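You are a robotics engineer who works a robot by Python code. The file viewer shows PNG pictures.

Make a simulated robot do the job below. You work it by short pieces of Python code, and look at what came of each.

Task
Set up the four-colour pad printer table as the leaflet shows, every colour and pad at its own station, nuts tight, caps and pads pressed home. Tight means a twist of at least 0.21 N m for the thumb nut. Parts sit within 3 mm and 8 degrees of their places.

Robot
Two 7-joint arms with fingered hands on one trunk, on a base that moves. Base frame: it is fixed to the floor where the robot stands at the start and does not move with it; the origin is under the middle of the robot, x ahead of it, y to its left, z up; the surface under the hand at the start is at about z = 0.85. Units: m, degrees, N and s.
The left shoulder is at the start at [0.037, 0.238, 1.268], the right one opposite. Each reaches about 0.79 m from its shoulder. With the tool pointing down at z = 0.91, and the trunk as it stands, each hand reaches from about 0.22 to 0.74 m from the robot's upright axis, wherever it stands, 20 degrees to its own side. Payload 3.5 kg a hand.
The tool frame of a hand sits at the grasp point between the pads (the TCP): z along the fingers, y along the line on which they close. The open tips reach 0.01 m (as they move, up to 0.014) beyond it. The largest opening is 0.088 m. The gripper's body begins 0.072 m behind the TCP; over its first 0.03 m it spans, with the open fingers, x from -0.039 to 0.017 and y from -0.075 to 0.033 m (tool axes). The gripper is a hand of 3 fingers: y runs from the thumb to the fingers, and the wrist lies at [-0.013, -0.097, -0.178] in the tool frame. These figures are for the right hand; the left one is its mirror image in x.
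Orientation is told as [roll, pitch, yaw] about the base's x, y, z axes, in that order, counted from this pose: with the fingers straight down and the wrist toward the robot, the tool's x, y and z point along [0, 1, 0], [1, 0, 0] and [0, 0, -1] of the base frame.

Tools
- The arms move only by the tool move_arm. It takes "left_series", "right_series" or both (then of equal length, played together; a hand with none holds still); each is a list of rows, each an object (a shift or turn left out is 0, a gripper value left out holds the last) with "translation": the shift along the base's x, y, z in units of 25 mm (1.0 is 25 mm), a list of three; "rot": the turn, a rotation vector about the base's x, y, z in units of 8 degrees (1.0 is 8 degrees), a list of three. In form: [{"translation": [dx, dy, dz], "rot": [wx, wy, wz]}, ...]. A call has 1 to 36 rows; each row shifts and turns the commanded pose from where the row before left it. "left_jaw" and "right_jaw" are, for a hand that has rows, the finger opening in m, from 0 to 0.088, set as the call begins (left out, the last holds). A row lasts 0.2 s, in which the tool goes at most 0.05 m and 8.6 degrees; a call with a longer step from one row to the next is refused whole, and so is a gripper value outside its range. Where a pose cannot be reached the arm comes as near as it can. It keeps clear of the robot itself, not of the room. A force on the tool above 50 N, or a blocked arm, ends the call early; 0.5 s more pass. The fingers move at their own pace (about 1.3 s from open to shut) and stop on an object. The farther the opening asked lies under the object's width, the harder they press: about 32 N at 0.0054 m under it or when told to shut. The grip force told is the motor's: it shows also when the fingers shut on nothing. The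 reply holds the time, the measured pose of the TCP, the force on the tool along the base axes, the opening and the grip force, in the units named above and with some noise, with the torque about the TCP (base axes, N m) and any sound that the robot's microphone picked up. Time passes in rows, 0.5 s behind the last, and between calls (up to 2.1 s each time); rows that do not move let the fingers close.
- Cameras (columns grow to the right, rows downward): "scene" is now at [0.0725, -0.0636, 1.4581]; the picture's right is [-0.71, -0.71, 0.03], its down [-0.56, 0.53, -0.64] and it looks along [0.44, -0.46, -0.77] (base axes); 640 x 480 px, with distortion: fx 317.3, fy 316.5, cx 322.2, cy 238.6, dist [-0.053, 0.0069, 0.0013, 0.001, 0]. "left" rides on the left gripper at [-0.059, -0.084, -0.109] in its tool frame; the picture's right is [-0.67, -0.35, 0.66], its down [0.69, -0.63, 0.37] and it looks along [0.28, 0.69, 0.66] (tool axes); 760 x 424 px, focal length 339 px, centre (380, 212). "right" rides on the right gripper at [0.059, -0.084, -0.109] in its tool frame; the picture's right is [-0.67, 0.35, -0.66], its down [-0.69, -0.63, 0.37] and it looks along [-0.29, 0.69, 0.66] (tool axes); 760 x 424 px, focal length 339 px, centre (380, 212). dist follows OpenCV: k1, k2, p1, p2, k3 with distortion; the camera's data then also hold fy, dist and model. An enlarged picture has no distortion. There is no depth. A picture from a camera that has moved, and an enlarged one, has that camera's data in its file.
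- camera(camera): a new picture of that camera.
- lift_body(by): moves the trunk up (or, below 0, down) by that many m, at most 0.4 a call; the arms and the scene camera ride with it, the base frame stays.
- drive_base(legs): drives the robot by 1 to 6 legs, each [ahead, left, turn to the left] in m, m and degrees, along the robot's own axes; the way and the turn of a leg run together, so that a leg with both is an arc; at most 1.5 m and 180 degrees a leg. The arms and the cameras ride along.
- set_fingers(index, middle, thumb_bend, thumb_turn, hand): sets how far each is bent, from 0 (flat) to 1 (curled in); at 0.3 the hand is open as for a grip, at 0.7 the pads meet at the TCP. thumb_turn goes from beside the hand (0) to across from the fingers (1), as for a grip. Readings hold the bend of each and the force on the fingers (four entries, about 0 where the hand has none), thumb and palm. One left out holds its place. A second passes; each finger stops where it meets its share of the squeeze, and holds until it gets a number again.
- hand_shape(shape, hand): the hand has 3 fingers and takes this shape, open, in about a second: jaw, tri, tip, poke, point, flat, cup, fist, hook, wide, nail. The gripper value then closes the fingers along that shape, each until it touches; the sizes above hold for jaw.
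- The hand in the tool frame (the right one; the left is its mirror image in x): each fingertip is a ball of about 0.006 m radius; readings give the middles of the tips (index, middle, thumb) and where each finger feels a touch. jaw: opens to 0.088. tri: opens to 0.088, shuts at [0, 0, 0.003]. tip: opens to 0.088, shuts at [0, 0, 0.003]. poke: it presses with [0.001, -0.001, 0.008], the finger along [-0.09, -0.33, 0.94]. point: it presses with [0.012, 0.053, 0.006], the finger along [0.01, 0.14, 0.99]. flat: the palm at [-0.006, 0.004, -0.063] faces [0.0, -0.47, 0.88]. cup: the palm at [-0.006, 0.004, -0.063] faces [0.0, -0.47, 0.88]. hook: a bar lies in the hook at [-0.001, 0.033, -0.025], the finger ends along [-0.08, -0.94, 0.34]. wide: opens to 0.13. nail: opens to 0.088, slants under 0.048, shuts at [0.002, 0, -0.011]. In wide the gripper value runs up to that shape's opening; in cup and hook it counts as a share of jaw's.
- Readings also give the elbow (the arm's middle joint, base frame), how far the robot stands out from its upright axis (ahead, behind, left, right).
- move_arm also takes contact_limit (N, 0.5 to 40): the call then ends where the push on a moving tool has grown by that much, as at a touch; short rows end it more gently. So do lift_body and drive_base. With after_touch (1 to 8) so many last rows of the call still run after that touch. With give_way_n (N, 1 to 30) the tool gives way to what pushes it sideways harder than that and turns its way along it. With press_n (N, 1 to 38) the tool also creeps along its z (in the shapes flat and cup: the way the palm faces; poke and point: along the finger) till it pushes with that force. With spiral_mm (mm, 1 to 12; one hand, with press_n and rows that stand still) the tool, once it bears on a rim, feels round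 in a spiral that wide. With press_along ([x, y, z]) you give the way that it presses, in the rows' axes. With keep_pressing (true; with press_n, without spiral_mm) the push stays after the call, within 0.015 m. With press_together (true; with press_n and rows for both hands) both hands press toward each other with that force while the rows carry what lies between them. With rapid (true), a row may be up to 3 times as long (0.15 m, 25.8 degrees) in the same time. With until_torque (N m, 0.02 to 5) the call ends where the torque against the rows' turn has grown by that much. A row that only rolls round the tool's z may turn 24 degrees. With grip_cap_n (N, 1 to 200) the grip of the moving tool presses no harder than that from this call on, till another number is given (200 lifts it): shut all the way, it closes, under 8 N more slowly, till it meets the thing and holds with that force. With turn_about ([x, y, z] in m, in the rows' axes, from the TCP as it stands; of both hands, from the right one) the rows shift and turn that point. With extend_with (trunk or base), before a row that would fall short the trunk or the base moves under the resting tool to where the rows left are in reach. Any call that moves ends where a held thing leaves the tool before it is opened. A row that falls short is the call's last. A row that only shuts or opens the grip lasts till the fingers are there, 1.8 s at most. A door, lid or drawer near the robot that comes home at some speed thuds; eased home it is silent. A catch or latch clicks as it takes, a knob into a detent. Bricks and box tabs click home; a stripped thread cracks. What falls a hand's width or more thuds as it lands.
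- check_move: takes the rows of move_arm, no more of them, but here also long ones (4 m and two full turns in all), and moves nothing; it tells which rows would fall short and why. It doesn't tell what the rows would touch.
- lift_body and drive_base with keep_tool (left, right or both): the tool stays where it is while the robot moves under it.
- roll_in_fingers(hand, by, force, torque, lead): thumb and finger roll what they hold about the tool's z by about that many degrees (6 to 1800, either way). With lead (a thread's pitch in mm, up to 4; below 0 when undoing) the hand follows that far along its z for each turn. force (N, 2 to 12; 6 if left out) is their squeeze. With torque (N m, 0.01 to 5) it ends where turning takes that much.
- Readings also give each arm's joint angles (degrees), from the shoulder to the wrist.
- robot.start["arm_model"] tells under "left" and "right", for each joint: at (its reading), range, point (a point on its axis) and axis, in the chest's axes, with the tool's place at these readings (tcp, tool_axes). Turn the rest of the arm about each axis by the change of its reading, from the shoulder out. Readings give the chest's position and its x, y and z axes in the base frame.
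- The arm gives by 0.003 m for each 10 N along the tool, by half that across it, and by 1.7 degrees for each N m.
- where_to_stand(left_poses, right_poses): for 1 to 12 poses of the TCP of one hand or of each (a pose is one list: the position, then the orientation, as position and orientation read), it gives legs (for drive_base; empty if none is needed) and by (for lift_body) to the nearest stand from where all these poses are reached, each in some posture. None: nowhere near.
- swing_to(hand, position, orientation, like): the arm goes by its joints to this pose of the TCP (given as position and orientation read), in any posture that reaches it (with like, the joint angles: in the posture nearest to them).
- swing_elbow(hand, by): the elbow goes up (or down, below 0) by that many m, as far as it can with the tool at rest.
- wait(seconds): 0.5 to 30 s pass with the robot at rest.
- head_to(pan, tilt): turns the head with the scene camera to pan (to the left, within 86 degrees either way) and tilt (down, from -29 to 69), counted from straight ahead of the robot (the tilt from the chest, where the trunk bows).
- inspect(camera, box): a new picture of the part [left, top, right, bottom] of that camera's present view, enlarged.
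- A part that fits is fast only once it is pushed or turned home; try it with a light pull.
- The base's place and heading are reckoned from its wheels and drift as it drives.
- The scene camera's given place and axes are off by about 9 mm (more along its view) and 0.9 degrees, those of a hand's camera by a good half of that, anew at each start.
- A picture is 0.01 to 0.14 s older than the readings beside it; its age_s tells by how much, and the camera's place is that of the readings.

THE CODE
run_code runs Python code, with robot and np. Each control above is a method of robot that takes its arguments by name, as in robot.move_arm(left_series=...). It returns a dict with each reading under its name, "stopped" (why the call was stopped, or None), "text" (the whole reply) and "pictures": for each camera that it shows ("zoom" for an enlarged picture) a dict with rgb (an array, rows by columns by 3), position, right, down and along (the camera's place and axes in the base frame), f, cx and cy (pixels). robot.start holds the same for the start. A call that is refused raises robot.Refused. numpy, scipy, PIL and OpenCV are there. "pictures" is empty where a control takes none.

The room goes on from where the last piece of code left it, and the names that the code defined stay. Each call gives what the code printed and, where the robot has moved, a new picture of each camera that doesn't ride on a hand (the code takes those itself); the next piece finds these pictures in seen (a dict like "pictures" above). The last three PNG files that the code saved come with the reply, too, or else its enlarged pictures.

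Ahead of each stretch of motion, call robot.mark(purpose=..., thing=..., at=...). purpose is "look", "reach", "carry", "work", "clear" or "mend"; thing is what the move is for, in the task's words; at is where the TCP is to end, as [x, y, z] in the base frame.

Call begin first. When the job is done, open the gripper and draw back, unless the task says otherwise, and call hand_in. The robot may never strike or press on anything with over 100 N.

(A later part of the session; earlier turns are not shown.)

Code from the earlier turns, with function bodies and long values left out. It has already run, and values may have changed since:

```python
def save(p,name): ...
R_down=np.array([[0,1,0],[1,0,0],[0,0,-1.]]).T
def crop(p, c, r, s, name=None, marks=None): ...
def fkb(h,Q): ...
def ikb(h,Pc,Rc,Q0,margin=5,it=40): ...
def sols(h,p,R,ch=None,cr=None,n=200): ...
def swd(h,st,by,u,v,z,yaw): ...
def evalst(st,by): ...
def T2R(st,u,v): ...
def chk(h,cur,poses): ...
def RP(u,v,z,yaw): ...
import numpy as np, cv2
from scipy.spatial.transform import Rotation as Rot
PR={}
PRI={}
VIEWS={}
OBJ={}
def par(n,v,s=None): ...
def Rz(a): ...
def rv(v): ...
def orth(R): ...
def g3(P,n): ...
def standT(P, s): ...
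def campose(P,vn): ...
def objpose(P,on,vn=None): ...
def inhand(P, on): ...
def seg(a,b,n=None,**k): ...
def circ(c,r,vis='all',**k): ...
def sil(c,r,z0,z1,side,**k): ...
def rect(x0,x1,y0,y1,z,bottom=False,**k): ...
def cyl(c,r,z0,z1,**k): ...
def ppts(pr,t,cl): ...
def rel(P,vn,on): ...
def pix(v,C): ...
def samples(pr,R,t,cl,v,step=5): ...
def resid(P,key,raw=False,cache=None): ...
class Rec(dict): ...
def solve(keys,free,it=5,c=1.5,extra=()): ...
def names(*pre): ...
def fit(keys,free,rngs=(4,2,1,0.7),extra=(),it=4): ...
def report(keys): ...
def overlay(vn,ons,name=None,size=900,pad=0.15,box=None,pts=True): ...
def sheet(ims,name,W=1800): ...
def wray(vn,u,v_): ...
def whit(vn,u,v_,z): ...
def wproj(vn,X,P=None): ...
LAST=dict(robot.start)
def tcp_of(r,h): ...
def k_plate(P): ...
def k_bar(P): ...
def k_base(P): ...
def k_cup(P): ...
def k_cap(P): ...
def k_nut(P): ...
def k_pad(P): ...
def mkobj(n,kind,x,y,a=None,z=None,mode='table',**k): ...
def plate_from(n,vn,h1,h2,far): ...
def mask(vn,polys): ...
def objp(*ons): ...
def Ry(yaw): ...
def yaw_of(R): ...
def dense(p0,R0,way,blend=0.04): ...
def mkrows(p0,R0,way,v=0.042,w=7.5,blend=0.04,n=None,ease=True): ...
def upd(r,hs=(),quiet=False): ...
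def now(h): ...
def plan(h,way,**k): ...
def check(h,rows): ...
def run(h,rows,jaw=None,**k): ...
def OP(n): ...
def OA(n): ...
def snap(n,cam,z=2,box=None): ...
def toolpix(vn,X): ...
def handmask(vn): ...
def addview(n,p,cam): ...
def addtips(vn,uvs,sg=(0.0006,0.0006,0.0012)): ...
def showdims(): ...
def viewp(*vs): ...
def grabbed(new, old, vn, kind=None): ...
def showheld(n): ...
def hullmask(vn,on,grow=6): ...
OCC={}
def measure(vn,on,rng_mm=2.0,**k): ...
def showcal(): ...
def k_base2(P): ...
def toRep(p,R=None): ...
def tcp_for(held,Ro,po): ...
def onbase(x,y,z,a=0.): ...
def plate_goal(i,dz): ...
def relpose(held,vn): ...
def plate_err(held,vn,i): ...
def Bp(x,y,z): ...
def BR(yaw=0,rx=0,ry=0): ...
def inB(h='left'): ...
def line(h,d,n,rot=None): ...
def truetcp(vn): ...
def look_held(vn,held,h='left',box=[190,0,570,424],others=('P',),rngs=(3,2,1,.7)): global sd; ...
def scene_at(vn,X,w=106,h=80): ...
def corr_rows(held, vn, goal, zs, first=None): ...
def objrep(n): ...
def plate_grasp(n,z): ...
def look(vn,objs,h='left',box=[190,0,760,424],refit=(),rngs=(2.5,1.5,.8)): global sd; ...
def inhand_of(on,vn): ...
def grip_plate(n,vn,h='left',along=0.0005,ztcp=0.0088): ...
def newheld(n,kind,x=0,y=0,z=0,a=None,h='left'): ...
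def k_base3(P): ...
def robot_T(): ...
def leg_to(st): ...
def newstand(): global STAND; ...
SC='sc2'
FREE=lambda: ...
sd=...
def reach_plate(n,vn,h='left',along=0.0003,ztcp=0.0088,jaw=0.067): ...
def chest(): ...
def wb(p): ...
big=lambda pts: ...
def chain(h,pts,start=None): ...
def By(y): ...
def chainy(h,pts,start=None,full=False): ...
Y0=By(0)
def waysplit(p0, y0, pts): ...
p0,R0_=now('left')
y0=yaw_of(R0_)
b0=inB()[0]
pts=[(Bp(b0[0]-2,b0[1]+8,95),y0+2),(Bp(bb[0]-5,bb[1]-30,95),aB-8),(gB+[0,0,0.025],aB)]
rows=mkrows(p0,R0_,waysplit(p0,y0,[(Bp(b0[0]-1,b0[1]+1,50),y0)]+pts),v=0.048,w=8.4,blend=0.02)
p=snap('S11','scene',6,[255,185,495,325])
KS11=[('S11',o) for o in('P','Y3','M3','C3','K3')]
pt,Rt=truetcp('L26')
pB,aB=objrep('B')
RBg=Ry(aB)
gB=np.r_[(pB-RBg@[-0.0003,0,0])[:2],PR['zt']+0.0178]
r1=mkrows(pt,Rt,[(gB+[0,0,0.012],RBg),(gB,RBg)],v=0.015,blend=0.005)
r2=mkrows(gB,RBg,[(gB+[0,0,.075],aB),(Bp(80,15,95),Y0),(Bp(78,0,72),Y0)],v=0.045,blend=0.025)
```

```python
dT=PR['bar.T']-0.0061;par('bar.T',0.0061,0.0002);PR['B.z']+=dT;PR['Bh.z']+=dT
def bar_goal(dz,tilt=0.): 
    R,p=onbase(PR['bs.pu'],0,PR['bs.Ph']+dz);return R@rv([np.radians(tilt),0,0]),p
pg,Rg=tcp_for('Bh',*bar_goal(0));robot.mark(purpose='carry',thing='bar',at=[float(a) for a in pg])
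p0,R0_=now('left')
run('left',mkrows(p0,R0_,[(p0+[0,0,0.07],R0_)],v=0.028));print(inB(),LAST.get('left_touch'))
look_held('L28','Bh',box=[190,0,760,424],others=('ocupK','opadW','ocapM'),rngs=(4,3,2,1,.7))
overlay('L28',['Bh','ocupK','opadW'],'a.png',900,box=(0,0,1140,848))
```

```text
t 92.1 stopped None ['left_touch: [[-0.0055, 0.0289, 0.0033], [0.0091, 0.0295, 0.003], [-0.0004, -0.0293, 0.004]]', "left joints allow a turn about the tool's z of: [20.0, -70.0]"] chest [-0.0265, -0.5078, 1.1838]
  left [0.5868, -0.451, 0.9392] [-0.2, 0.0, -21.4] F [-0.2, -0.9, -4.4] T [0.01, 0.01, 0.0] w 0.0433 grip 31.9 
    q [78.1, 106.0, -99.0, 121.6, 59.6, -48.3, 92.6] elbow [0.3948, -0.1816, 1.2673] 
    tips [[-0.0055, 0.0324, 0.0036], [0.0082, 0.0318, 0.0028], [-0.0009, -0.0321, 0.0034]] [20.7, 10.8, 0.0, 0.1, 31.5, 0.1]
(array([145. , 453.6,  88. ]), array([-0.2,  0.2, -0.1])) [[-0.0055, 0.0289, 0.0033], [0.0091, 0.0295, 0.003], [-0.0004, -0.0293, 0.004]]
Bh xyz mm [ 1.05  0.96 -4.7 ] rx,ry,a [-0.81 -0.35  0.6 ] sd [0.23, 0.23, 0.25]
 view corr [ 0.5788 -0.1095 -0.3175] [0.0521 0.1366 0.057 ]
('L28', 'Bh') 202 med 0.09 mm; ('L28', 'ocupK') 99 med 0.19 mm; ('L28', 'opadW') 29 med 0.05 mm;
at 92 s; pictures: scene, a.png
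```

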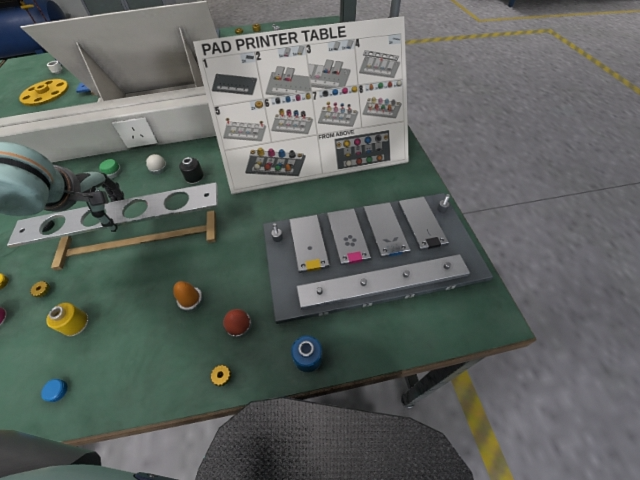

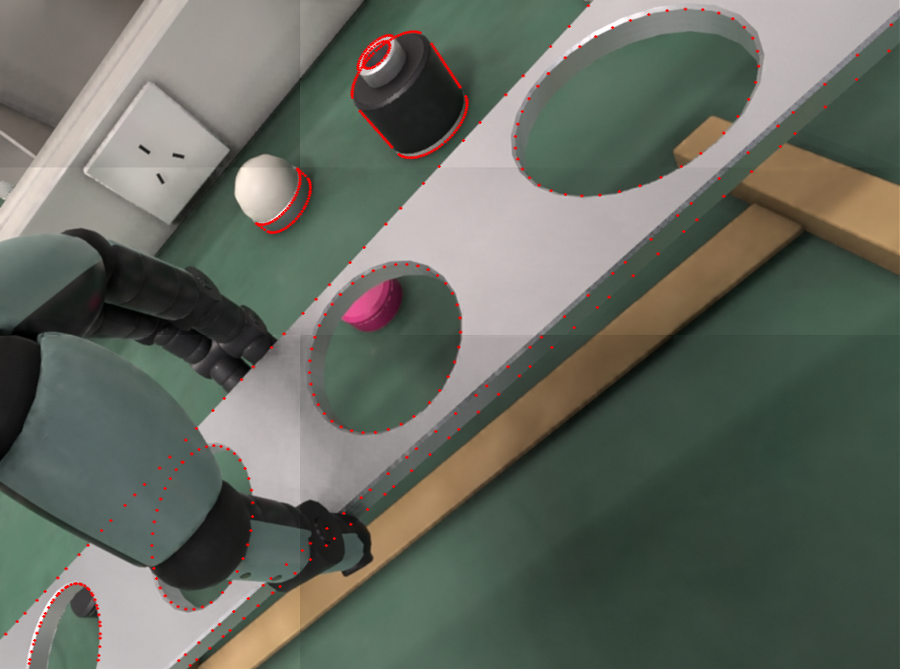

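```python
dT=PR['bar.T']-0.0079;par('bar.T',0.0079,0.0003);PR['B.z']+=dT;PR['Bh.z']+=dT
pg,Rg=tcp_for('Bh',*bar_goal(PR['bs.th']-PR['bs.Ph']+0.010,0.3));p0,R0_=now('left')
rows=mkrows(p0,R0_,[(Bp(90,250,98),R0_),(pg+[0,0,0.016],Rg),(pg,Rg)],v=0.042,blend=0.02);check('left',rows)
run('left',rows);print(inB(),LAST.get('left_touch'))
PL=['Y3','M3','C3','K3']
OCC[('L29','P')]=PL
look_held('L29','Bh',box=[190,0,760,424],others=('P','M3','C3','K3'),rngs=(4,3,2,1,.7))
def bar_err(vn):
    R,q=relpose('Bh',vn)
    for s,n in((1,'left'),(-1,'right')): print(' ',n,'hole mm',np.round((q+R@[0,s*PR['posts'],0]-[PR['bs.pu'],s*PR['posts'],PR['bs.th']])*1e3,2))
    print('  angles',np.round(Rot.from_matrix(R).as_euler('xyz',degrees=True),2))
bar_err('L29')
overlay('L29',['Bh','P','C3','K3'],'a.png',1000,box=(0,0,1140,848))
p=snap('S12','scene',6,[245,165,485,305]);VIEWS['S12']['cam']=SC;VIEWS['S12']['held']=['Bh'];VIEWS['S12']['tcp']['left']=truetcp('L29');OCC[('S12','P')]=PL
overlay('S12',['Bh','P'],'b.png',1460,box=(0,0,1460,860))
```

```text
13 rows: every row is in reach
t 95.9 stopped None ['left_touch: [[-0.0061, 0.0302, 0.0039], [0.009, 0.0302, 0.0029], [-0.0006, -0.0284, 0.0019]]', "left joints allow a turn about the tool's z of: [170.0, -60.0]"] chest [-0.0268, -0.5117, 1.1815]
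  left [0.3595, -0.8512, 0.9248] [0.9, 0.3, -21.8] F [0.7, -0.3, -3.2] T [-0.01, 0.0, 0.01] w 0.0431 grip 32.0 
    q [95.9, 26.1, -92.9, 91.5, 86.6, -99.3, 142.6] elbow [0.4078, -0.5681, 1.1987] 
    tips [[-0.0058, 0.0327, 0.0042], [0.0087, 0.0327, 0.0028], [0.0003, -0.031, 0.003]] [20.1, 11.2, 0.1, 0.0, 31.3, 0.0]
(array([76.7, -3.5, 72.3]), array([ 1.1,  0.5, -0.6])) [[-0.0061, 0.0302, 0.0039], [0.009, 0.0302, 0.0029], [-0.0006, -0.0284, 0.0019]]
Bh xyz mm [ 1.31  0.95 -6.57] rx,ry,a [-1.09  0.18 -0.77] sd [0.24, 0.21, 0.25]
 view corr [-0.4806  0.9286 -0.8151] [-0.1214 -0.0134  0.086 ]
('L29', 'Bh') 190 med 0.06 mm; ('L29', 'M3') 31 med 0.25 mm; ('L29', 'C3') 72 med 0.19 mm; ('L29', 'K3') 41 med 0.07 mm; 
  left hole mm [ 2.86 -1.48  8.62]
  right hole mm [-4.95 -1.38  7.97]
  angles [ 0.11  0.74 -1.32]
at 96 s; pictures: scene, a.png, b.png
```

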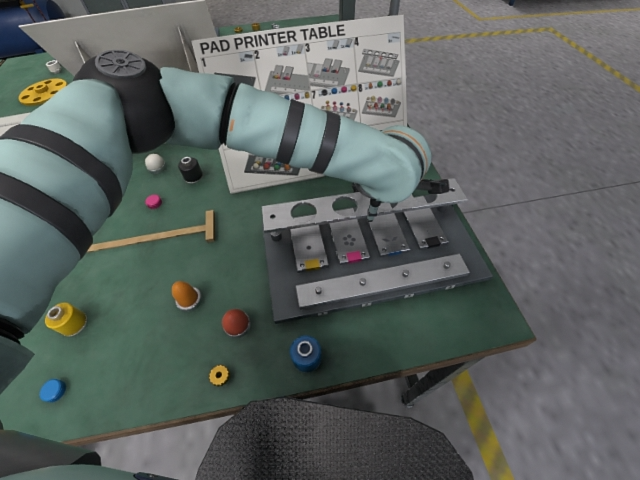

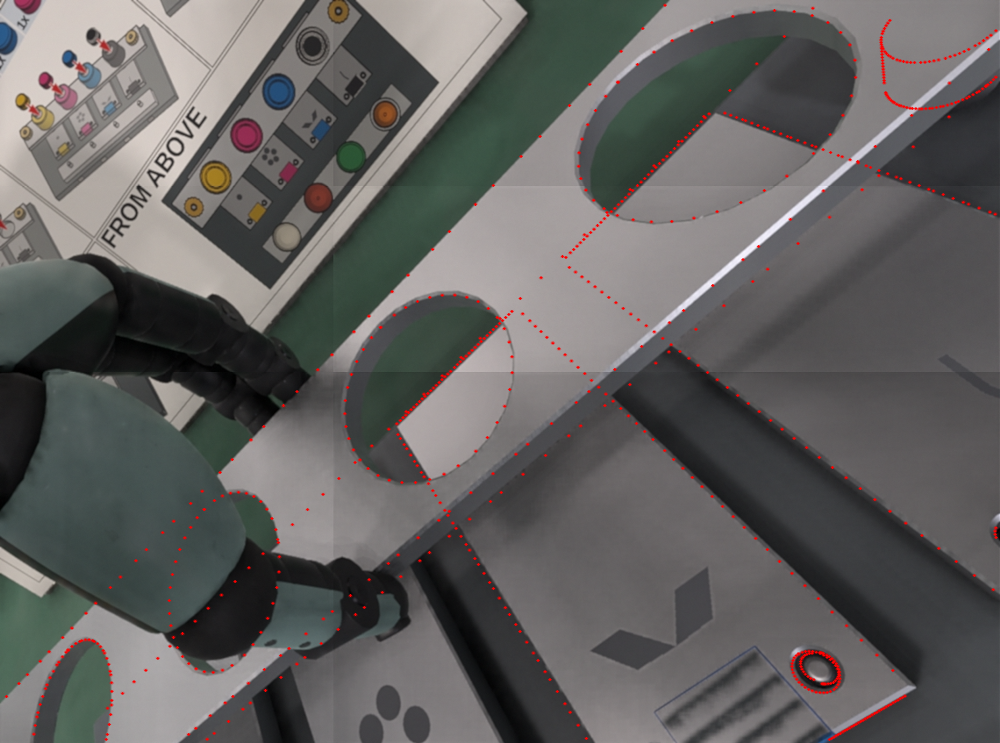

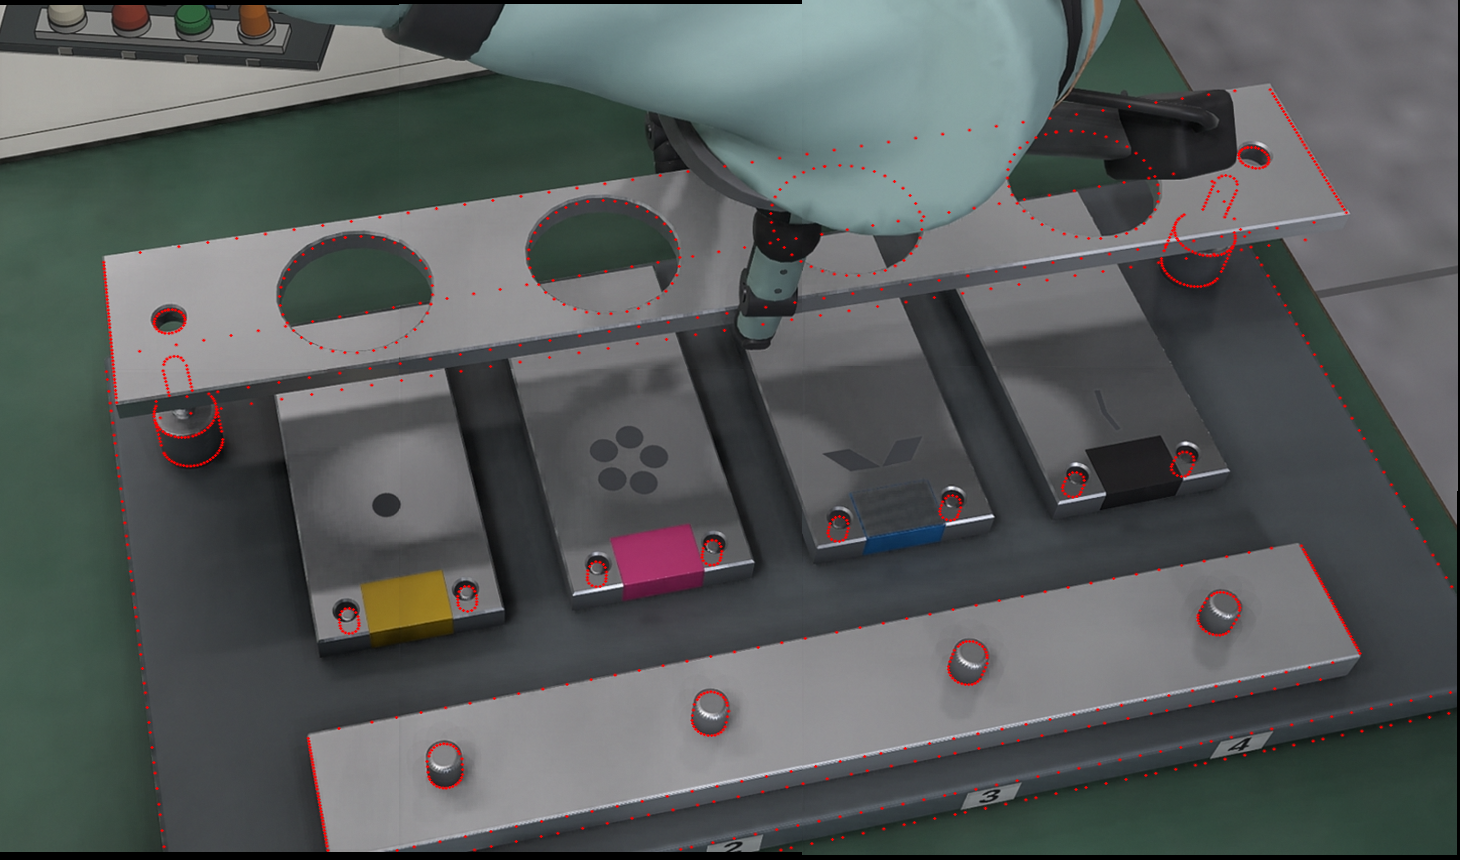

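```python
dT=PR['bar.T']-0.007;par('bar.T',0.007,0.0001);PR['B.z']+=dT;PR['Bh.z']+=dT;OBJ['Bh']['skip']=('bot',)
ARM12=[(270,0),(1120,0),(1100,70),(1240,85),(1240,185),(1100,185),(1040,150),(960,235),(830,240),(805,300),(775,355),(730,350),(745,215),(650,175),(640,110),(420,65)]
def both_fit(vl,vs,held,others_l,others_s,rngs=(1.5,1,.7)):
    global sd
    fit([(vs,o) for o in others_s],viewp(vs),rngs=(1.5,1,.7))
    for k in range(2):
        VIEWS[vs]['tcp'][OBJ[held]['mode']]=truetcp(vl)
        # the scene view's hand pose follows the hand view's own offsets
        sd=fit([(vl,held),(vs,held)],objp(held),rngs=rngs)
        fit([(vl,o) for o in others_l],viewp(vl),rngs=(.8,))
    VIEWS[vs]['tcp'][OBJ[held]['mode']]=truetcp(vl);report([(vl,held),(vs,held)]);showheld(held)
mask('S12',[ARM12])
both_fit('L29','S12','Bh',('P','M3','C3','K3'),('P','Y3','M3','C3','K3'));bar_err('L29')
rows,d=corr_rows('Bh','L29',bar_goal(PR['bs.th']-PR['bs.Ph']+0.004),[0])
d=np.array(rows[0]['translation'])*.025+[0,0,d[2]];w=np.array(rows[0]['rot'])*8
run('left',line('left',d,2,w)+[{}]);print(inB())
OCC[('L30','P')]=PL
look_held('L30','Bh',box=[190,0,760,424],others=('P','M3','C3','K3'),rngs=(3,2,1,.7));bar_err('L30')
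p=snap('S13','scene',6,[245,165,485,305]);VIEWS['S13']['cam']=SC;VIEWS['S13']['held']=['Bh'];VIEWS['S13']['tcp']['left']=truetcp('L30');OCC[('S13','P')]=PL;mask('S13',[np.array(ARM12)+[0,8]])
both_fit('L30','S13','Bh',('P','M3','C3','K3'),('P','Y3','M3','C3','K3'));bar_err('L30')
sheet([overlay('S13',['Bh','P'],None,750,box=(80,240,330,490)),overlay('S13',['Bh','P'],None,750,box=(1120,70,1370,320))],'b.png')
```

```text
('L29', 'Bh') 181 med 0.19 mm; ('S12', 'Bh') 239 med 0.22 mm; 
Bh xyz mm [ 1.21  1.01 -5.13] rx,ry,a [-1.37  0.81 -1.11] sd [0.22, 0.14, 0.21]
  left hole mm [ 3.81 -1.48  8.95]
  right hole mm [-6.   -1.34 10.1 ]
  angles [-0.19  1.37 -1.66]
 shift [ 1.43  0.91 -5.56] turn [-0.33 -1.34  1.66]
t 96.7 stopped None ['left_touch: [[-0.0063, 0.0305, 0.0041], [0.0091, 0.0303, 0.0031], [-0.0005, -0.028, 0.0029]]', "left joints allow a turn about the tool's z of: [170.0, -50.0]"] chest [-0.0269, -0.5119, 1.1815]
  left [0.3617, -0.8493, 0.9182] [1.2, -1.2, -20.0] F [1.0, -0.8, -3.8] T [0.0, 0.0, 0.04] w 0.0428 grip 32.2 
    q [96.0, 25.3, -94.1, 91.4, 86.4, -100.7, 145.9] elbow [0.4021, -0.5689, 1.2024] 
    tips [[-0.0058, 0.0327, 0.0042], [0.0087, 0.0327, 0.0028], [-0.0011, -0.0313, 0.0027]] [19.9, 10.6, 0.1, 0.1, 30.6, 0.1]
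(array([77.2, -0.7, 69.3]), array([ 1.2, -1.1,  1.3]))
Bh xyz mm [ 1.22  0.52 -5.77] rx,ry,a [-0.85  0.05  0.09] sd [0.24, 0.22, 0.25]
 view corr [-0.2548  0.7082 -0.5142] [-0.0848  0.0013  0.065 ]
('L30', 'Bh') 184 med 0.06 mm; ('L30', 'M3') 32 med 0.45 mm; ('L30', 'C3') 92 med 0.25 mm; ('L30', 'K3') 39 med 0.03 mm; 
  left hole mm [-4.27  0.57  7.12]
  right hole mm [4.01 0.68 4.41]
  angles [ 0.46 -0.97  1.39]
('L30', 'Bh') 186 med 0.12 mm; ('S13', 'Bh') 225 med 0.15 mm; 
Bh xyz mm [ 0.99  0.47 -5.54] rx,ry,a [-0.98  0.32  0.09] sd [0.2, 0.13, 0.21]
  left hole mm [-4.53  0.46  6.85]
  right hole mm [3.79 0.56 4.87]
  angles [ 0.33 -0.7   1.4 ]
at 97 s; pictures: scene, b.png
```

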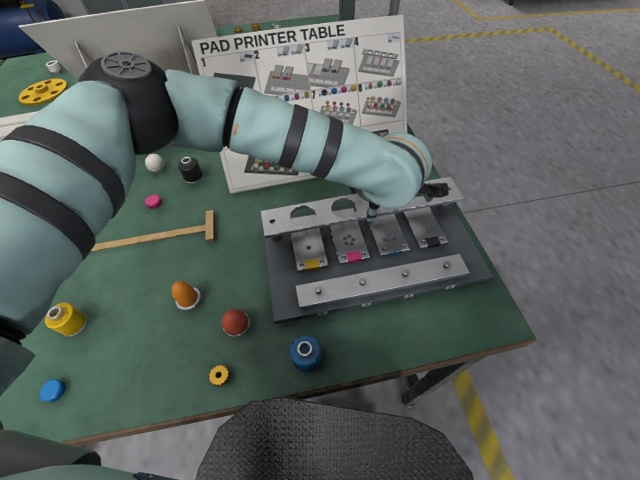

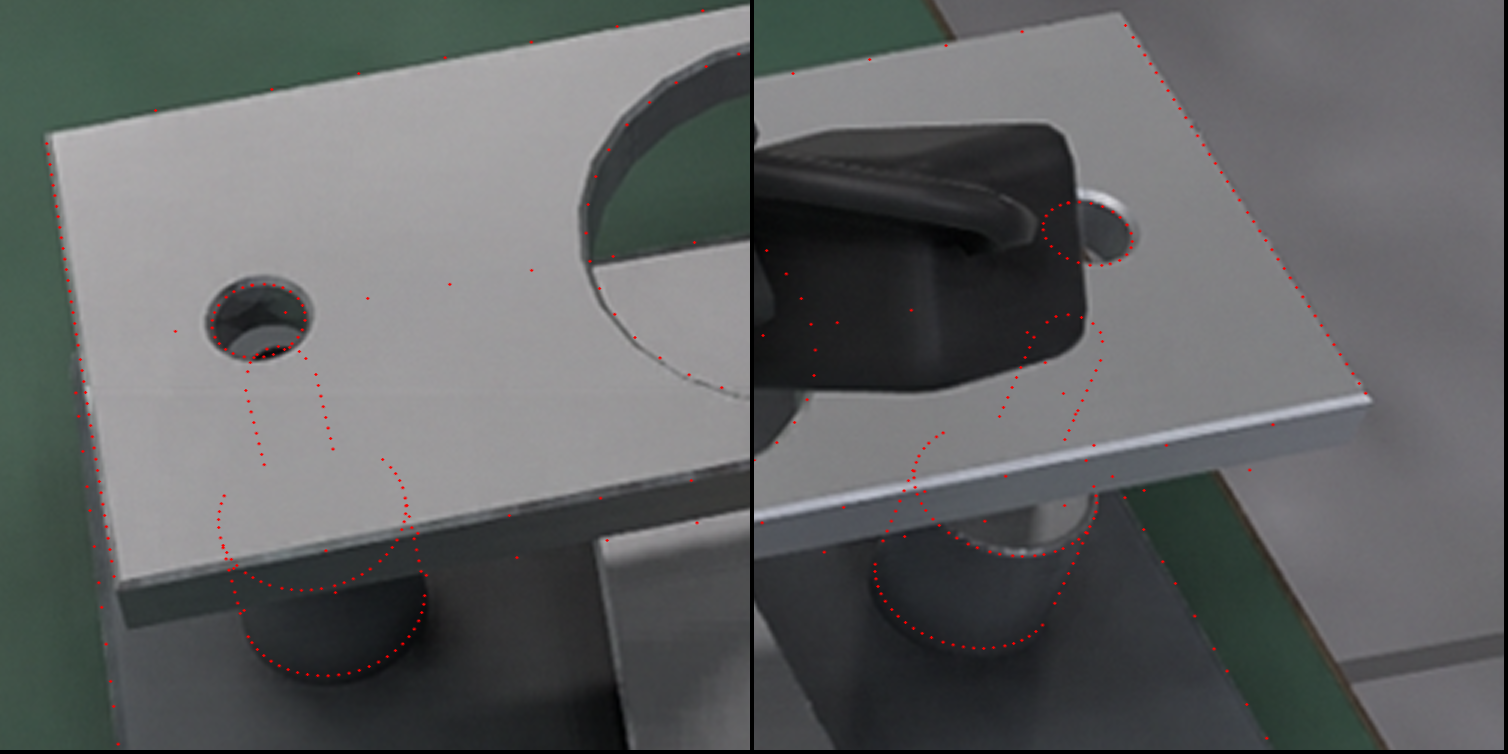

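```python
rows,d=corr_rows('Bh','L30',bar_goal(PR['bs.th']-PR['bs.Ph']+0.0035),[0])
w=np.array(rows[0]['rot'])*8
rows=[{'translation':[float(a) for a in d*f/.025],'rot':[float(a) for a in w*f/8]} for f in(.2,.35,.3,.15)]+[{},{},{}]
run('left',rows);print(inB())
def bar_look(vl,vs,dy=12):
    OCC[(vl,'P')]=PL
    look_held(vl,'Bh',box=[190,0,760,424],others=('P','M3','C3','K3'),rngs=(3,2,1,.7));bar_err(vl)
    p=snap(vs,'scene',6,[245,165,485,305]);VIEWS[vs]['cam']=SC;VIEWS[vs]['held']=['Bh'];VIEWS[vs]['tcp']['left']=truetcp(vl);OCC[(vs,'P')]=PL;mask(vs,[np.array(ARM12)+[0,dy]])
    both_fit(vl,vs,'Bh',('P','M3','C3','K3'),('P','Y3','M3','C3','K3'));bar_err(vl)
    sheet([overlay(vs,['Bh','P'],None,700,box=(80,250,330,500)),overlay(vs,['Bh','P'],None,700,box=(1120,80,1370,330))],'b.png')
bar_look('L31','S14')
```

```text
shift [ 0.23 -0.57 -2.35] turn [-0.07  0.77 -1.4 ]
t 98.2 stopped None ['left_mean force: [-0.38, 0.14, -2.77]', 'left_touch: [[-0.0069, 0.0296, 0.0041], [0.0098, 0.0294, 0.0034], [-0.001, -0.0279, 0.0031]]', 'right_mean force: [0.1, 0.06, 0.54]', "left joints allow a turn about the tool's z of: [170.0, -60.0]"] chest [-0.027, -0.5119, 1.1815]
  left [0.3626, -0.851, 0.917] [0.8, -0.5, -21.2] F [0.3, 0.3, -2.7] T [0.0, 0.0, 0.03] w 0.0428 grip 31.9 
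    q [95.3, 25.6, -93.7, 91.2, 85.3, -99.3, 143.8] elbow [0.4036, -0.5672, 1.1999] 
    tips [[-0.0058, 0.0327, 0.0042], [0.0094, 0.0317, 0.0027], [-0.0011, -0.0313, 0.0027]] [20.0, 10.6, 0.0, 0.0, 30.5, 0.0]
(array([79.2, -2.8, 67. ]), array([ 0.9, -0.4,  0. ]))
Bh xyz mm [ 1.18  0.45 -5.76] rx,ry,a [-0.88  0.05  0.22] sd [0.23, 0.21, 0.25]
 view corr [-0.6198  1.0062  0.4578] [-0.1067 -0.1092  0.0899]
('L31', 'Bh') 184 med 0.05 mm; ('L31', 'M3') 27 med 0.31 mm; ('L31', 'C3') 65 med 0.26 mm; ('L31', 'K3') 39 med 0.26 mm; 
  left hole mm [ 1.52 -0.62  3.69]
  right hole mm [ 3.34 -0.61  2.6 ]
  angles [ 0.18 -0.33  0.31]
('L31', 'Bh') 186 med 0.12 mm; ('S14', 'Bh') 170 med 0.19 mm; 
Bh xyz mm [ 1.05  0.4  -5.83] rx,ry,a [-0.91 -0.31  0.29] sd [0.21, 0.14, 0.21]
  left hole mm [ 1.16 -0.66  3.53]
  right hole mm [ 3.42 -0.65  2.61]
  angles [ 0.16 -0.69  0.38]
at 98 s; pictures: scene, b.png
```

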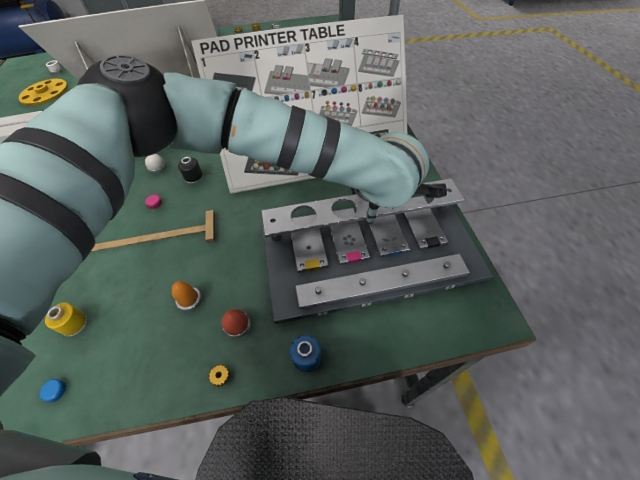

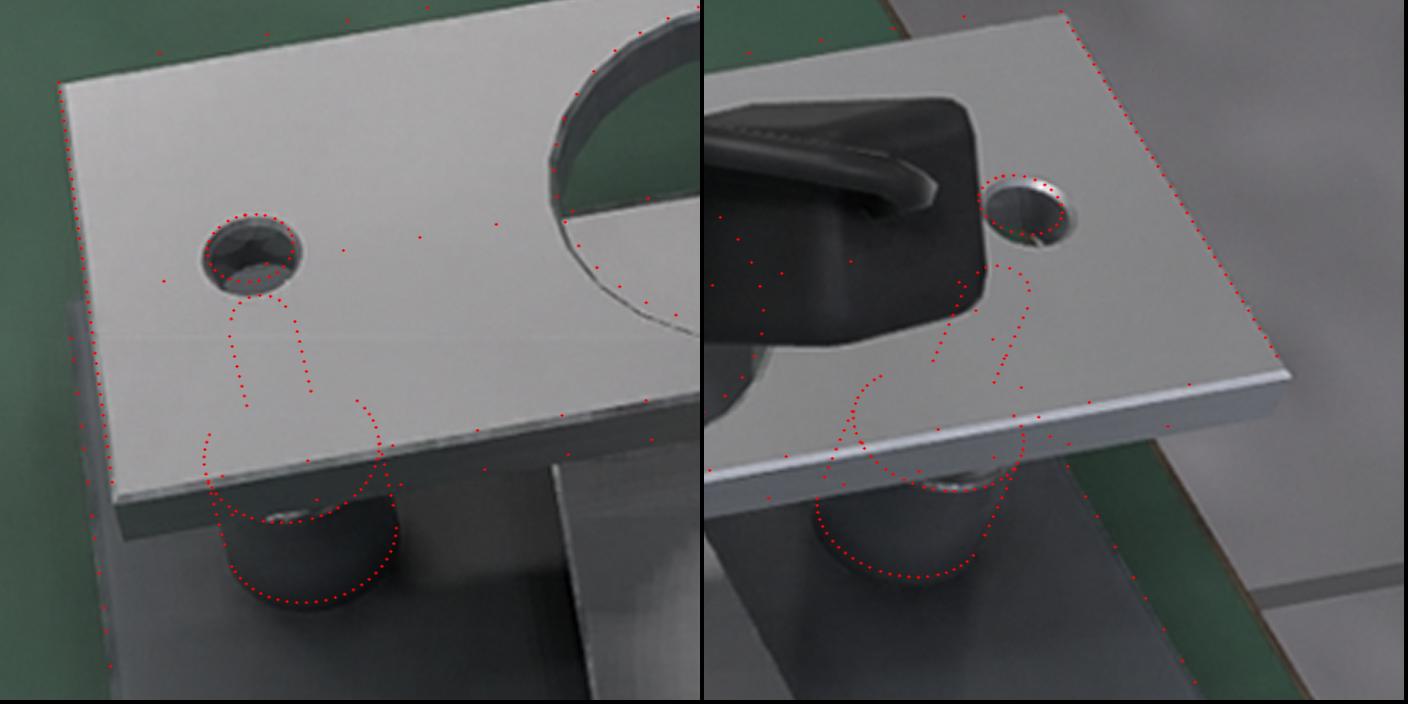

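```python
def world_fit(held,vl,vs,ol,os_,rngs=(2,1.5,1,.7),free='xyz rx ry a'):
    global sd
    n=held+'w';R,p=objpose(PR,held,vl);a=np.arctan2(R[1,0],R[0,0]);w=Rot.from_matrix(R@Rz(a).T).as_rotvec()
    mkobj(n,OBJ[held]['kind'],p[0],p[1],a if held+'.a' in PR else None,p[2]-PR['zt'],skip=OBJ[held].get('skip',()));par(n+'.rx',w[0]);par(n+'.ry',w[1])
    if held+'.a' not in PR:
        PRI[n+'.rx']=(w[0],0.02);PRI[n+'.ry']=(w[1],0.02)
    for v in(vl,vs): VIEWS[v]['held']=[n]
    keys=[(vl,n),(vs,n)]+[(vl,o) for o in ol]+[(vs,o) for o in os_]
    sd=fit(keys,objp(n)+viewp(vl,vs),rngs=rngs);report(keys[:2])
    print(' view corr',g3(PR,vl+'.t')*1e3,np.degrees(g3(PR,vl+'.r')),'sd mm',[round(sd[n+'.'+k]*1e3,2) for k in'xyz'])
    return n
def bar_err(vn,n='Bh'):
    R,q=relpose(n,vn);o=[]
    for s,nm in((1,'left'),(-1,'right')): o.append(q+R@[0,s*PR['posts'],0]-[PR['bs.pu'],s*PR['posts'],PR['bs.th']]);print(' ',nm,'hole mm',np.round(o[-1]*1e3,2))
    print('  angles',np.round(Rot.from_matrix(R).as_euler('xyz',degrees=True),2));return o
n=world_fit('Bh','L31','S14',('P','M3','C3','K3'),('P','Y3','M3','C3','K3'));e=bar_err('L31',n)
sheet([overlay('S14',[n,'P'],None,700,box=(80,250,330,500)),overlay('S14',[n,'P'],None,700,box=(1120,80,1370,330))],'b.png')
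overlay('L31',[n,'P','C3','K3','M3'],'a.png',1000,box=(0,0,1140,848))
```

```text
('L31', 'Bhw') 184 med 0.06 mm; ('S14', 'Bhw') 225 med 0.13 mm; 
 view corr [-0.2327  1.9134 -0.5107] [-0.2001  0.0135  0.1348] sd mm [np.float64(0.23), np.float64(0.18), np.float64(0.29)]
  left hole mm [-0.02 -0.58  3.32]
  right hole mm [ 1.41 -0.58  2.69]
  angles [ 0.11 -0.11  0.24]
at 98 s; pictures: b.png, a.png
```

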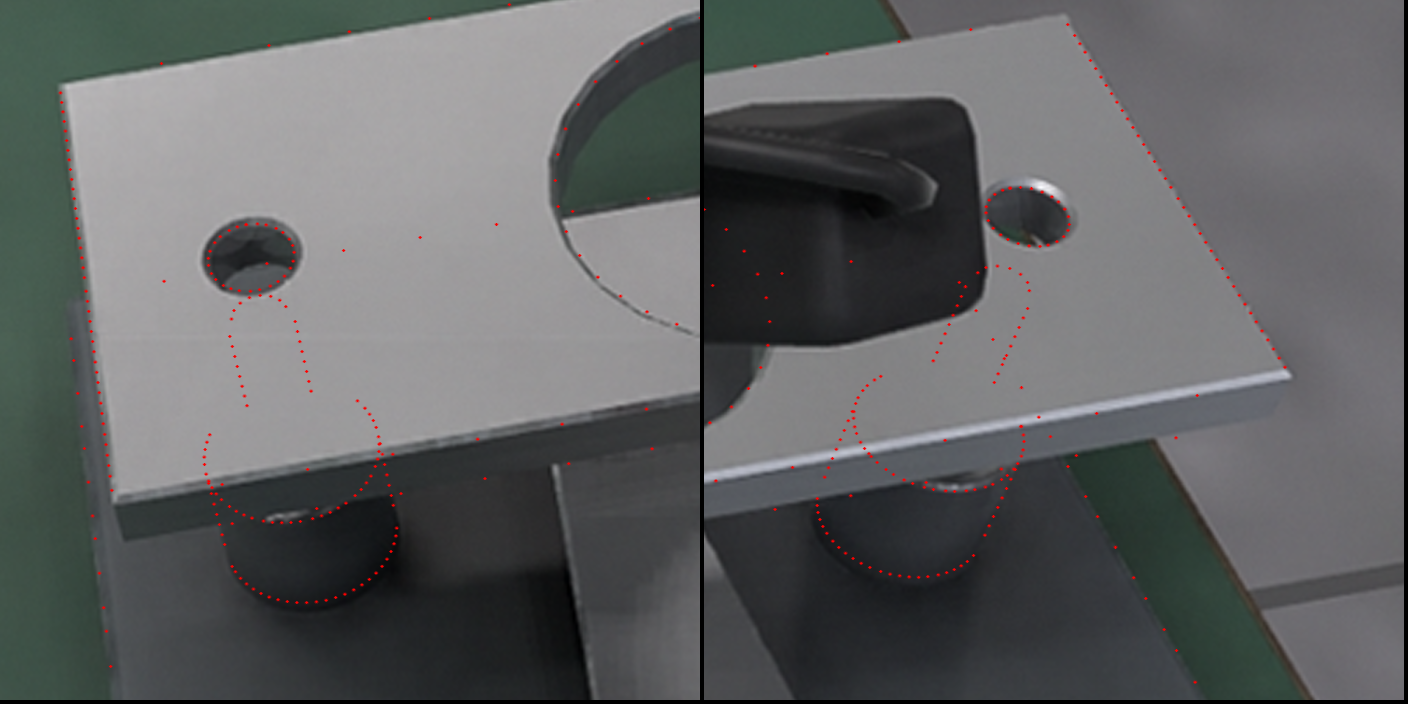

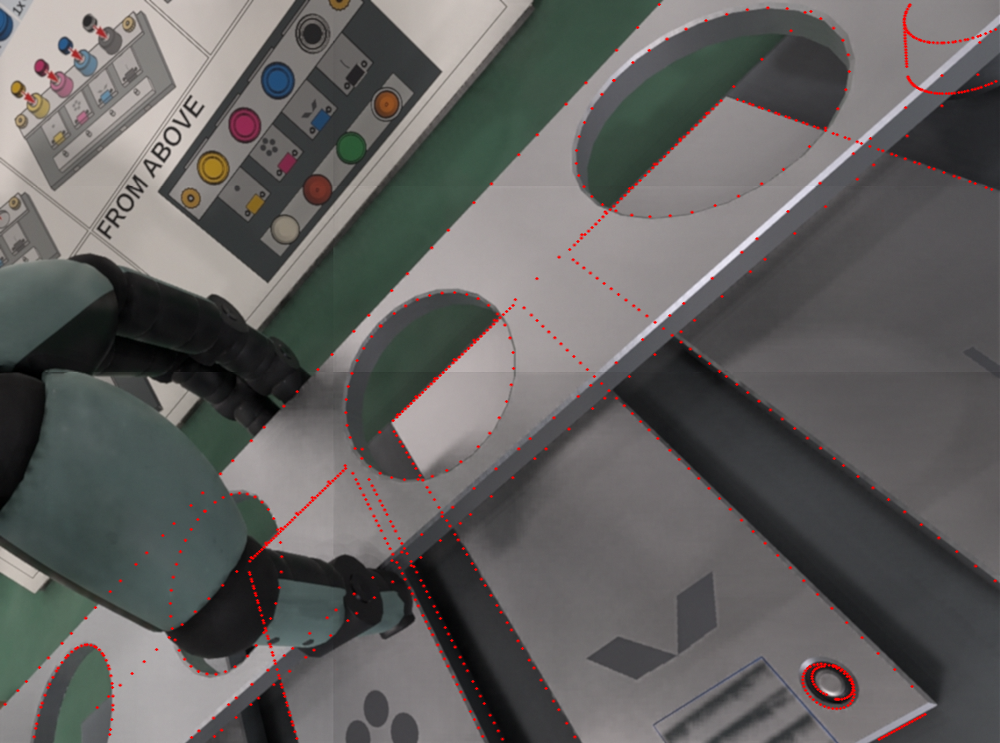

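```python
Rbr=BR()@R_down.T
sh=Rbr@np.array([-0.0007,0.0006,-0.001])
rows=[{'translation':[float(a) for a in sh/.025],'rot':[0,0,-0.24/8]}]+line('left',[0,0,-0.011],5)
run('left',rows,contact_limit=6);print(inB(),LAST.get('left_touch'))
def bar_look(vl,vs,dy=12,show=True):
    OCC[(vl,'P')]=PL
    look_held(vl,'Bh',box=[190,0,760,424],others=('P','M3','C3','K3'),rngs=(4,3,2,1,.7))
    p=snap(vs,'scene',6,[245,165,485,305]);VIEWS[vs]['cam']=SC;OCC[(vs,'P')]=PL;mask(vs,[np.array(ARM12)+[0,dy]])
    n=world_fit('Bh',vl,vs,('P','M3','C3','K3'),('P','Y3','M3','C3','K3'));e=bar_err(vl,n)
    sheet([crop(VIEWS[vs],(200,360+dy),125,2.8),crop(VIEWS[vs],(1230,190+dy),125,2.8)],'b.png');return e
e=bar_look('L32','S15',28)
```

```text
t 99.9 stopped None ['left_touch: [[-0.0061, 0.0305, 0.0036], [0.009, 0.0287, 0.0031], [-0.0008, -0.0278, 0.0031]]', "left joints allow a turn about the tool's z of: [70.0, -60.0]"] chest [-0.027, -0.5119, 1.1815]
  left [0.3612, -0.8491, 0.9047] [0.9, -0.5, -21.7] F [-0.4, 0.2, -3.4] T [0.02, 0.01, -0.01] w 0.0428 grip 31.8 
    q [93.9, 25.1, -94.3, 90.9, 83.4, -98.3, 143.7] elbow [0.407, -0.5668, 1.1873] 
    tips [[-0.0058, 0.0327, 0.0042], [0.0094, 0.0317, 0.0027], [-0.0011, -0.0313, 0.0027]] [19.9, 10.8, 0.0, 0.0, 30.5, 0.0]
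(array([77.6, -0.7, 52.2]), array([ 0.9, -0.4, -0.5])) [[-0.0061, 0.0305, 0.0036], [0.009, 0.0287, 0.0031], [-0.0008, -0.0278, 0.0031]]
Bh xyz mm [ 1.19  0.42 -5.83] rx,ry,a [-0.56  0.02  0.43] sd [0.23, 0.22, 0.26]
 view corr [-0.4983  0.412  -0.0251] [-0.0317 -0.0438  0.0383]
('L32', 'Bh') 186 med 0.05 mm; ('L32', 'M3') 12 med 0.63 mm; ('L32', 'C3') 41 med 0.07 mm; ('L32', 'K3') 29 med 0.03 mm; 
('L32', 'Bhw') 186 med 0.07 mm; ('S15', 'Bhw') 226 med 0.13 mm; 
 view corr [-0.6657  0.8272 -1.1794] [-0.0705  0.0076  0.0591] sd mm [np.float64(0.26), np.float64(0.19), np.float64(0.33)]
  left hole mm [-0.01  0.5  -9.5 ]
  right hole mm [ -0.72   0.51 -11.3 ]
  angles [ 0.3  -0.08 -0.12]
at 100 s; pictures: scene, b.png
```

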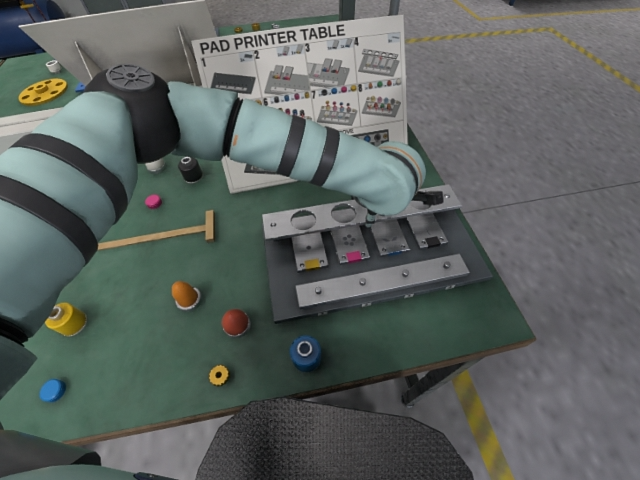

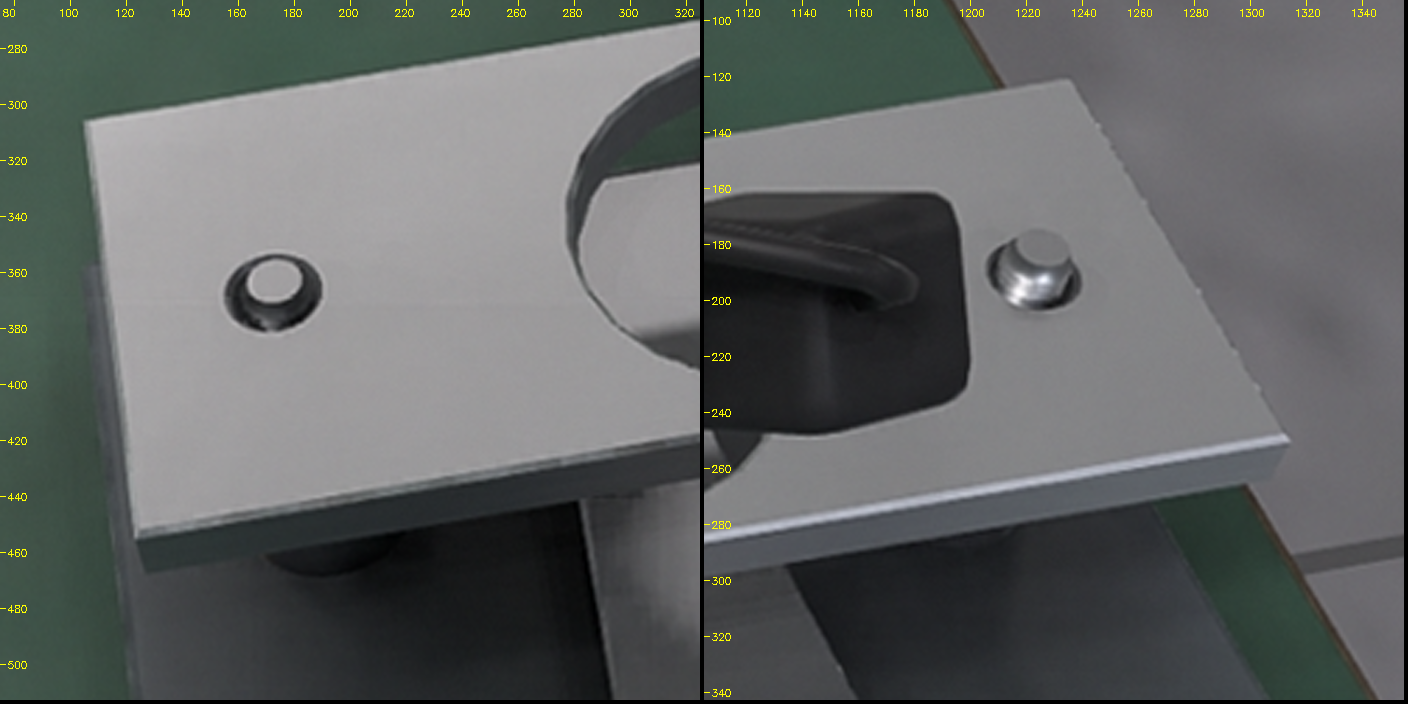

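```python
run('left',line('left',[0,0,-0.012],3)+line('left',[0,0,-0.004],2),contact_limit=8);print(inB(),LAST.get('left_touch'))
e=bar_look('L33','S16',45)
```

```text
t 101.3 stopped None ['left_touch: [[-0.0055, 0.0299, 0.0041], [0.009, 0.0295, 0.0033], [-0.0011, -0.0285, 0.0024]]', "left joints allow a turn about the tool's z of: [70.0, -60.0]"] chest [-0.0273, -0.5117, 1.1818]
  left [0.3608, -0.8492, 0.8899] [0.9, -0.5, -21.6] F [-0.4, -1.5, 2.4] T [0.01, 0.0, 0.07] w 0.0427 grip 32.5 
    q [92.4, 24.2, -94.9, 89.7, 81.6, -97.4, 143.7] elbow [0.4012, -0.57, 1.1781] 
    tips [[-0.0053, 0.0315, 0.0039], [0.0089, 0.0321, 0.0035], [-0.0013, -0.0314, 0.003]] [21.3, 11.5, 0.0, 0.0, 31.5, 0.0]
(array([76.8, -0.9, 39.3]), array([ 1. , -0.5, -0.4])) [[-0.0055, 0.0299, 0.0041], [0.009, 0.0295, 0.0033], [-0.0011, -0.0285, 0.0024]]
Bh xyz mm [ 1.39  0.6  -5.37] rx,ry,a [-0.95  0.41  0.44] sd [0.24, 0.22, 0.26]
 view corr [-0.5388  0.5122  0.0769] [-0.0441 -0.0566  0.0445]
('L33', 'Bh') 186 med 0.06 mm; ('L33', 'M3') 10 med 0.23 mm; ('L33', 'C3') 50 med 0.10 mm; ('L33', 'K3') 20 med 0.07 mm; 
('L33', 'Bhw') 186 med 0.07 mm; ('S16', 'Bhw') 209 med 0.17 mm; 
 view corr [-0.4573  1.1354 -1.0388] [-0.0865  0.021   0.0581] sd mm [np.float64(0.23), np.float64(0.18), np.float64(0.32)]
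  left hole mm [ -1.2    0.73 -23.23]
  right hole mm [ -1.05   0.73 -23.44]
  angles [0.04 0.16 0.03]
at 101 s; pictures: scene, b.png
```

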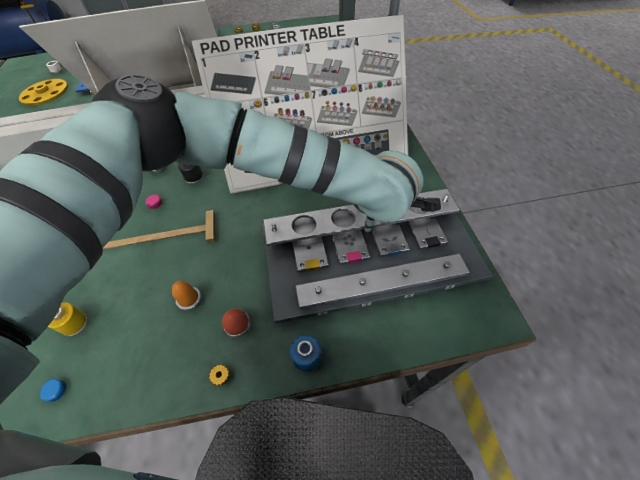

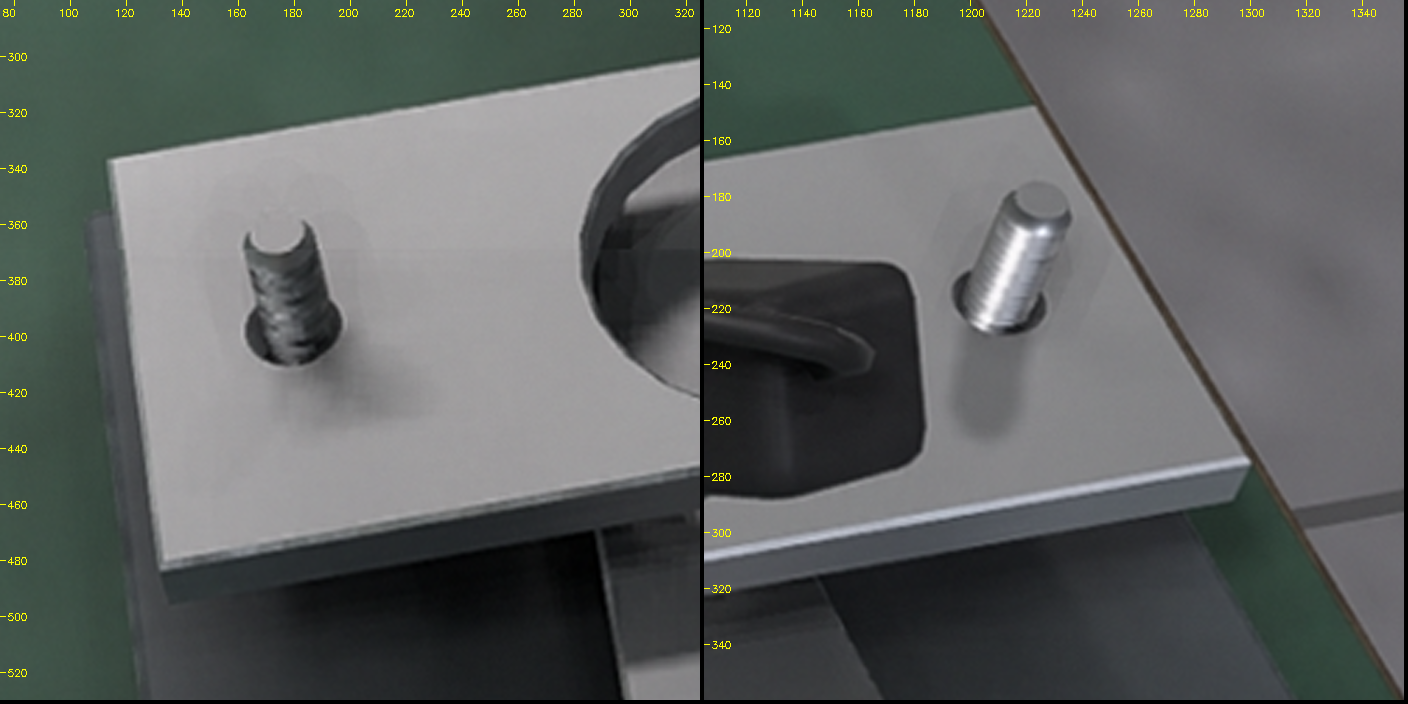

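```python
pN=toRep(OP('onut1'))[0];bn=wb(pN);print(bn,wb(toRep(OP('ocupM'))[0]),wb(toRep(OP('ocapY'))[0]))
p0,R0_=now('left');y0=yaw_of(R0_);b0=inB()[0]
for yN,yP in((0,-30),(-20,-45),(10,-20)):
    print(yN,yP,chainy('left',[(Bp(b0[0],10,95),y0),(Bp(bn[0],bn[1],90),Y0+yN),(Bp(bn[0],bn[1],12),Y0+yN),(Bp(bn[0],bn[1],85),Y0+yN),(Bp(78,170,90),Y0+yP),(Bp(78,170,50),Y0+yP)]))
yN=0
robot.mark(purpose='clear',thing='bar',at=[float(a) for a in p0])
run('left',[{}],jaw=0.068)
robot.mark(purpose='reach',thing='thumb nut',at=[float(a) for a in pN+[0,0,0.012]])
rows=mkrows(p0,R0_,[(Bp(b0[0],b0[1]+3,100),y0),(Bp(bn[0],bn[1]-15,100),Y0+yN),(Bp(bn[0],bn[1],65),Y0+yN)],v=0.048,blend=0.03);check('left',rows)
run('left',rows)
r=upd(robot.hand_shape(shape='tip',hand='left'),['left']);print(r['left_bend'],inB())
look('L34',['onut1','ocapK','ocapY']);overlay('L34',['onut1','ocapK','ocapY'],'a.png',1140,box=(0,0,1140,848))
```

```text
[ 62.3657 621.0312   0.    ] [ 20.644  700.1014   0.    ] [ 99.81   718.1456   0.    ]
0 -30 every row is in reach
-20 -45 every row is in reach
10 -20 every row is in reach
t 103.6 stopped None ['left_mean force: [-0.05, -0.26, -0.31]', 'right_mean force: [-0.08, -0.02, 0.07]', "left joints allow a turn about the tool's z of: [70.0, -60.0]"] chest [-0.027, -0.5119, 1.1818]
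  left [0.3605, -0.8493, 0.8901] [0.9, -0.5, -21.7] F [0.4, -0.1, -0.3] T [0.03, 0.02, -0.01] w 0.0694 grip 0.1 
    q [92.5, 24.2, -94.9, 89.8, 81.6, -97.4, 143.6] elbow [0.4012, -0.57, 1.1781] 
    tips [[-0.0049, 0.0395, 0.004], [0.0087, 0.0396, 0.0028], [-0.0003, -0.0424, 0.0032]] [0.0, 0.0, 0.0, 0.1, 0.0, 0.1]
16 rows: every row is in reach
t 107.4 stopped None ["left joints allow a turn about the tool's z of: [0.0, -90.0]"] chest [-0.0267, -0.5091, 1.1823]
  left [0.572, -0.2621, 0.9128] [-0.3, 0.0, -21.4] F [0.3, -0.2, -1.1] T [-0.02, 0.05, 0.0] w 0.0687 grip 0.1 
    q [69.9, 126.5, -113.0, 115.4, 51.3, -12.3, 65.6] elbow [0.3056, -0.1241, 1.2967] 
    tips [[-0.0049, 0.0395, 0.004], [0.0087, 0.0396, 0.0028], [-0.0001, -0.04, 0.0019]] [0.0, 0.0, 0.0, 0.1, 0.1, 0.0]
t 108.3 stopped None [] chest [-0.0263, -0.5091, 1.1823]
  left [0.5724, -0.2632, 0.9139] [-0.3, 0.0, -21.4] F [0.0, 0.0, 0.8] T [-0.01, -0.01, -0.02] w 0.0835 grip 0.2 
    q [70.0, 126.5, -113.0, 115.5, 51.4, -12.5, 65.8] elbow [0.3056, -0.1241, 1.2967] 
    tips [[-0.0013, 0.0504, 0.0017], [0.008, -0.0032, -0.0368], [-0.0003, -0.0492, 0.0006]] [0.1, 0.0, 0.0, 0.1, 0.0, 0.0]
[0.3, 0.9, 0.33, 0.98] (array([ 63. , 621.9,  63.6]), array([-0. ,  0.1, -0.1]))
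 view corr [ 0.1369 -0.0248 -0.0275] [0.0125 0.0266 0.0063]
('L34', 'onut1') 61 med 0.22 mm; ('L34', 'ocapK') 6 med 0.60 mm;
at 108 s; pictures: scene, a.png
```

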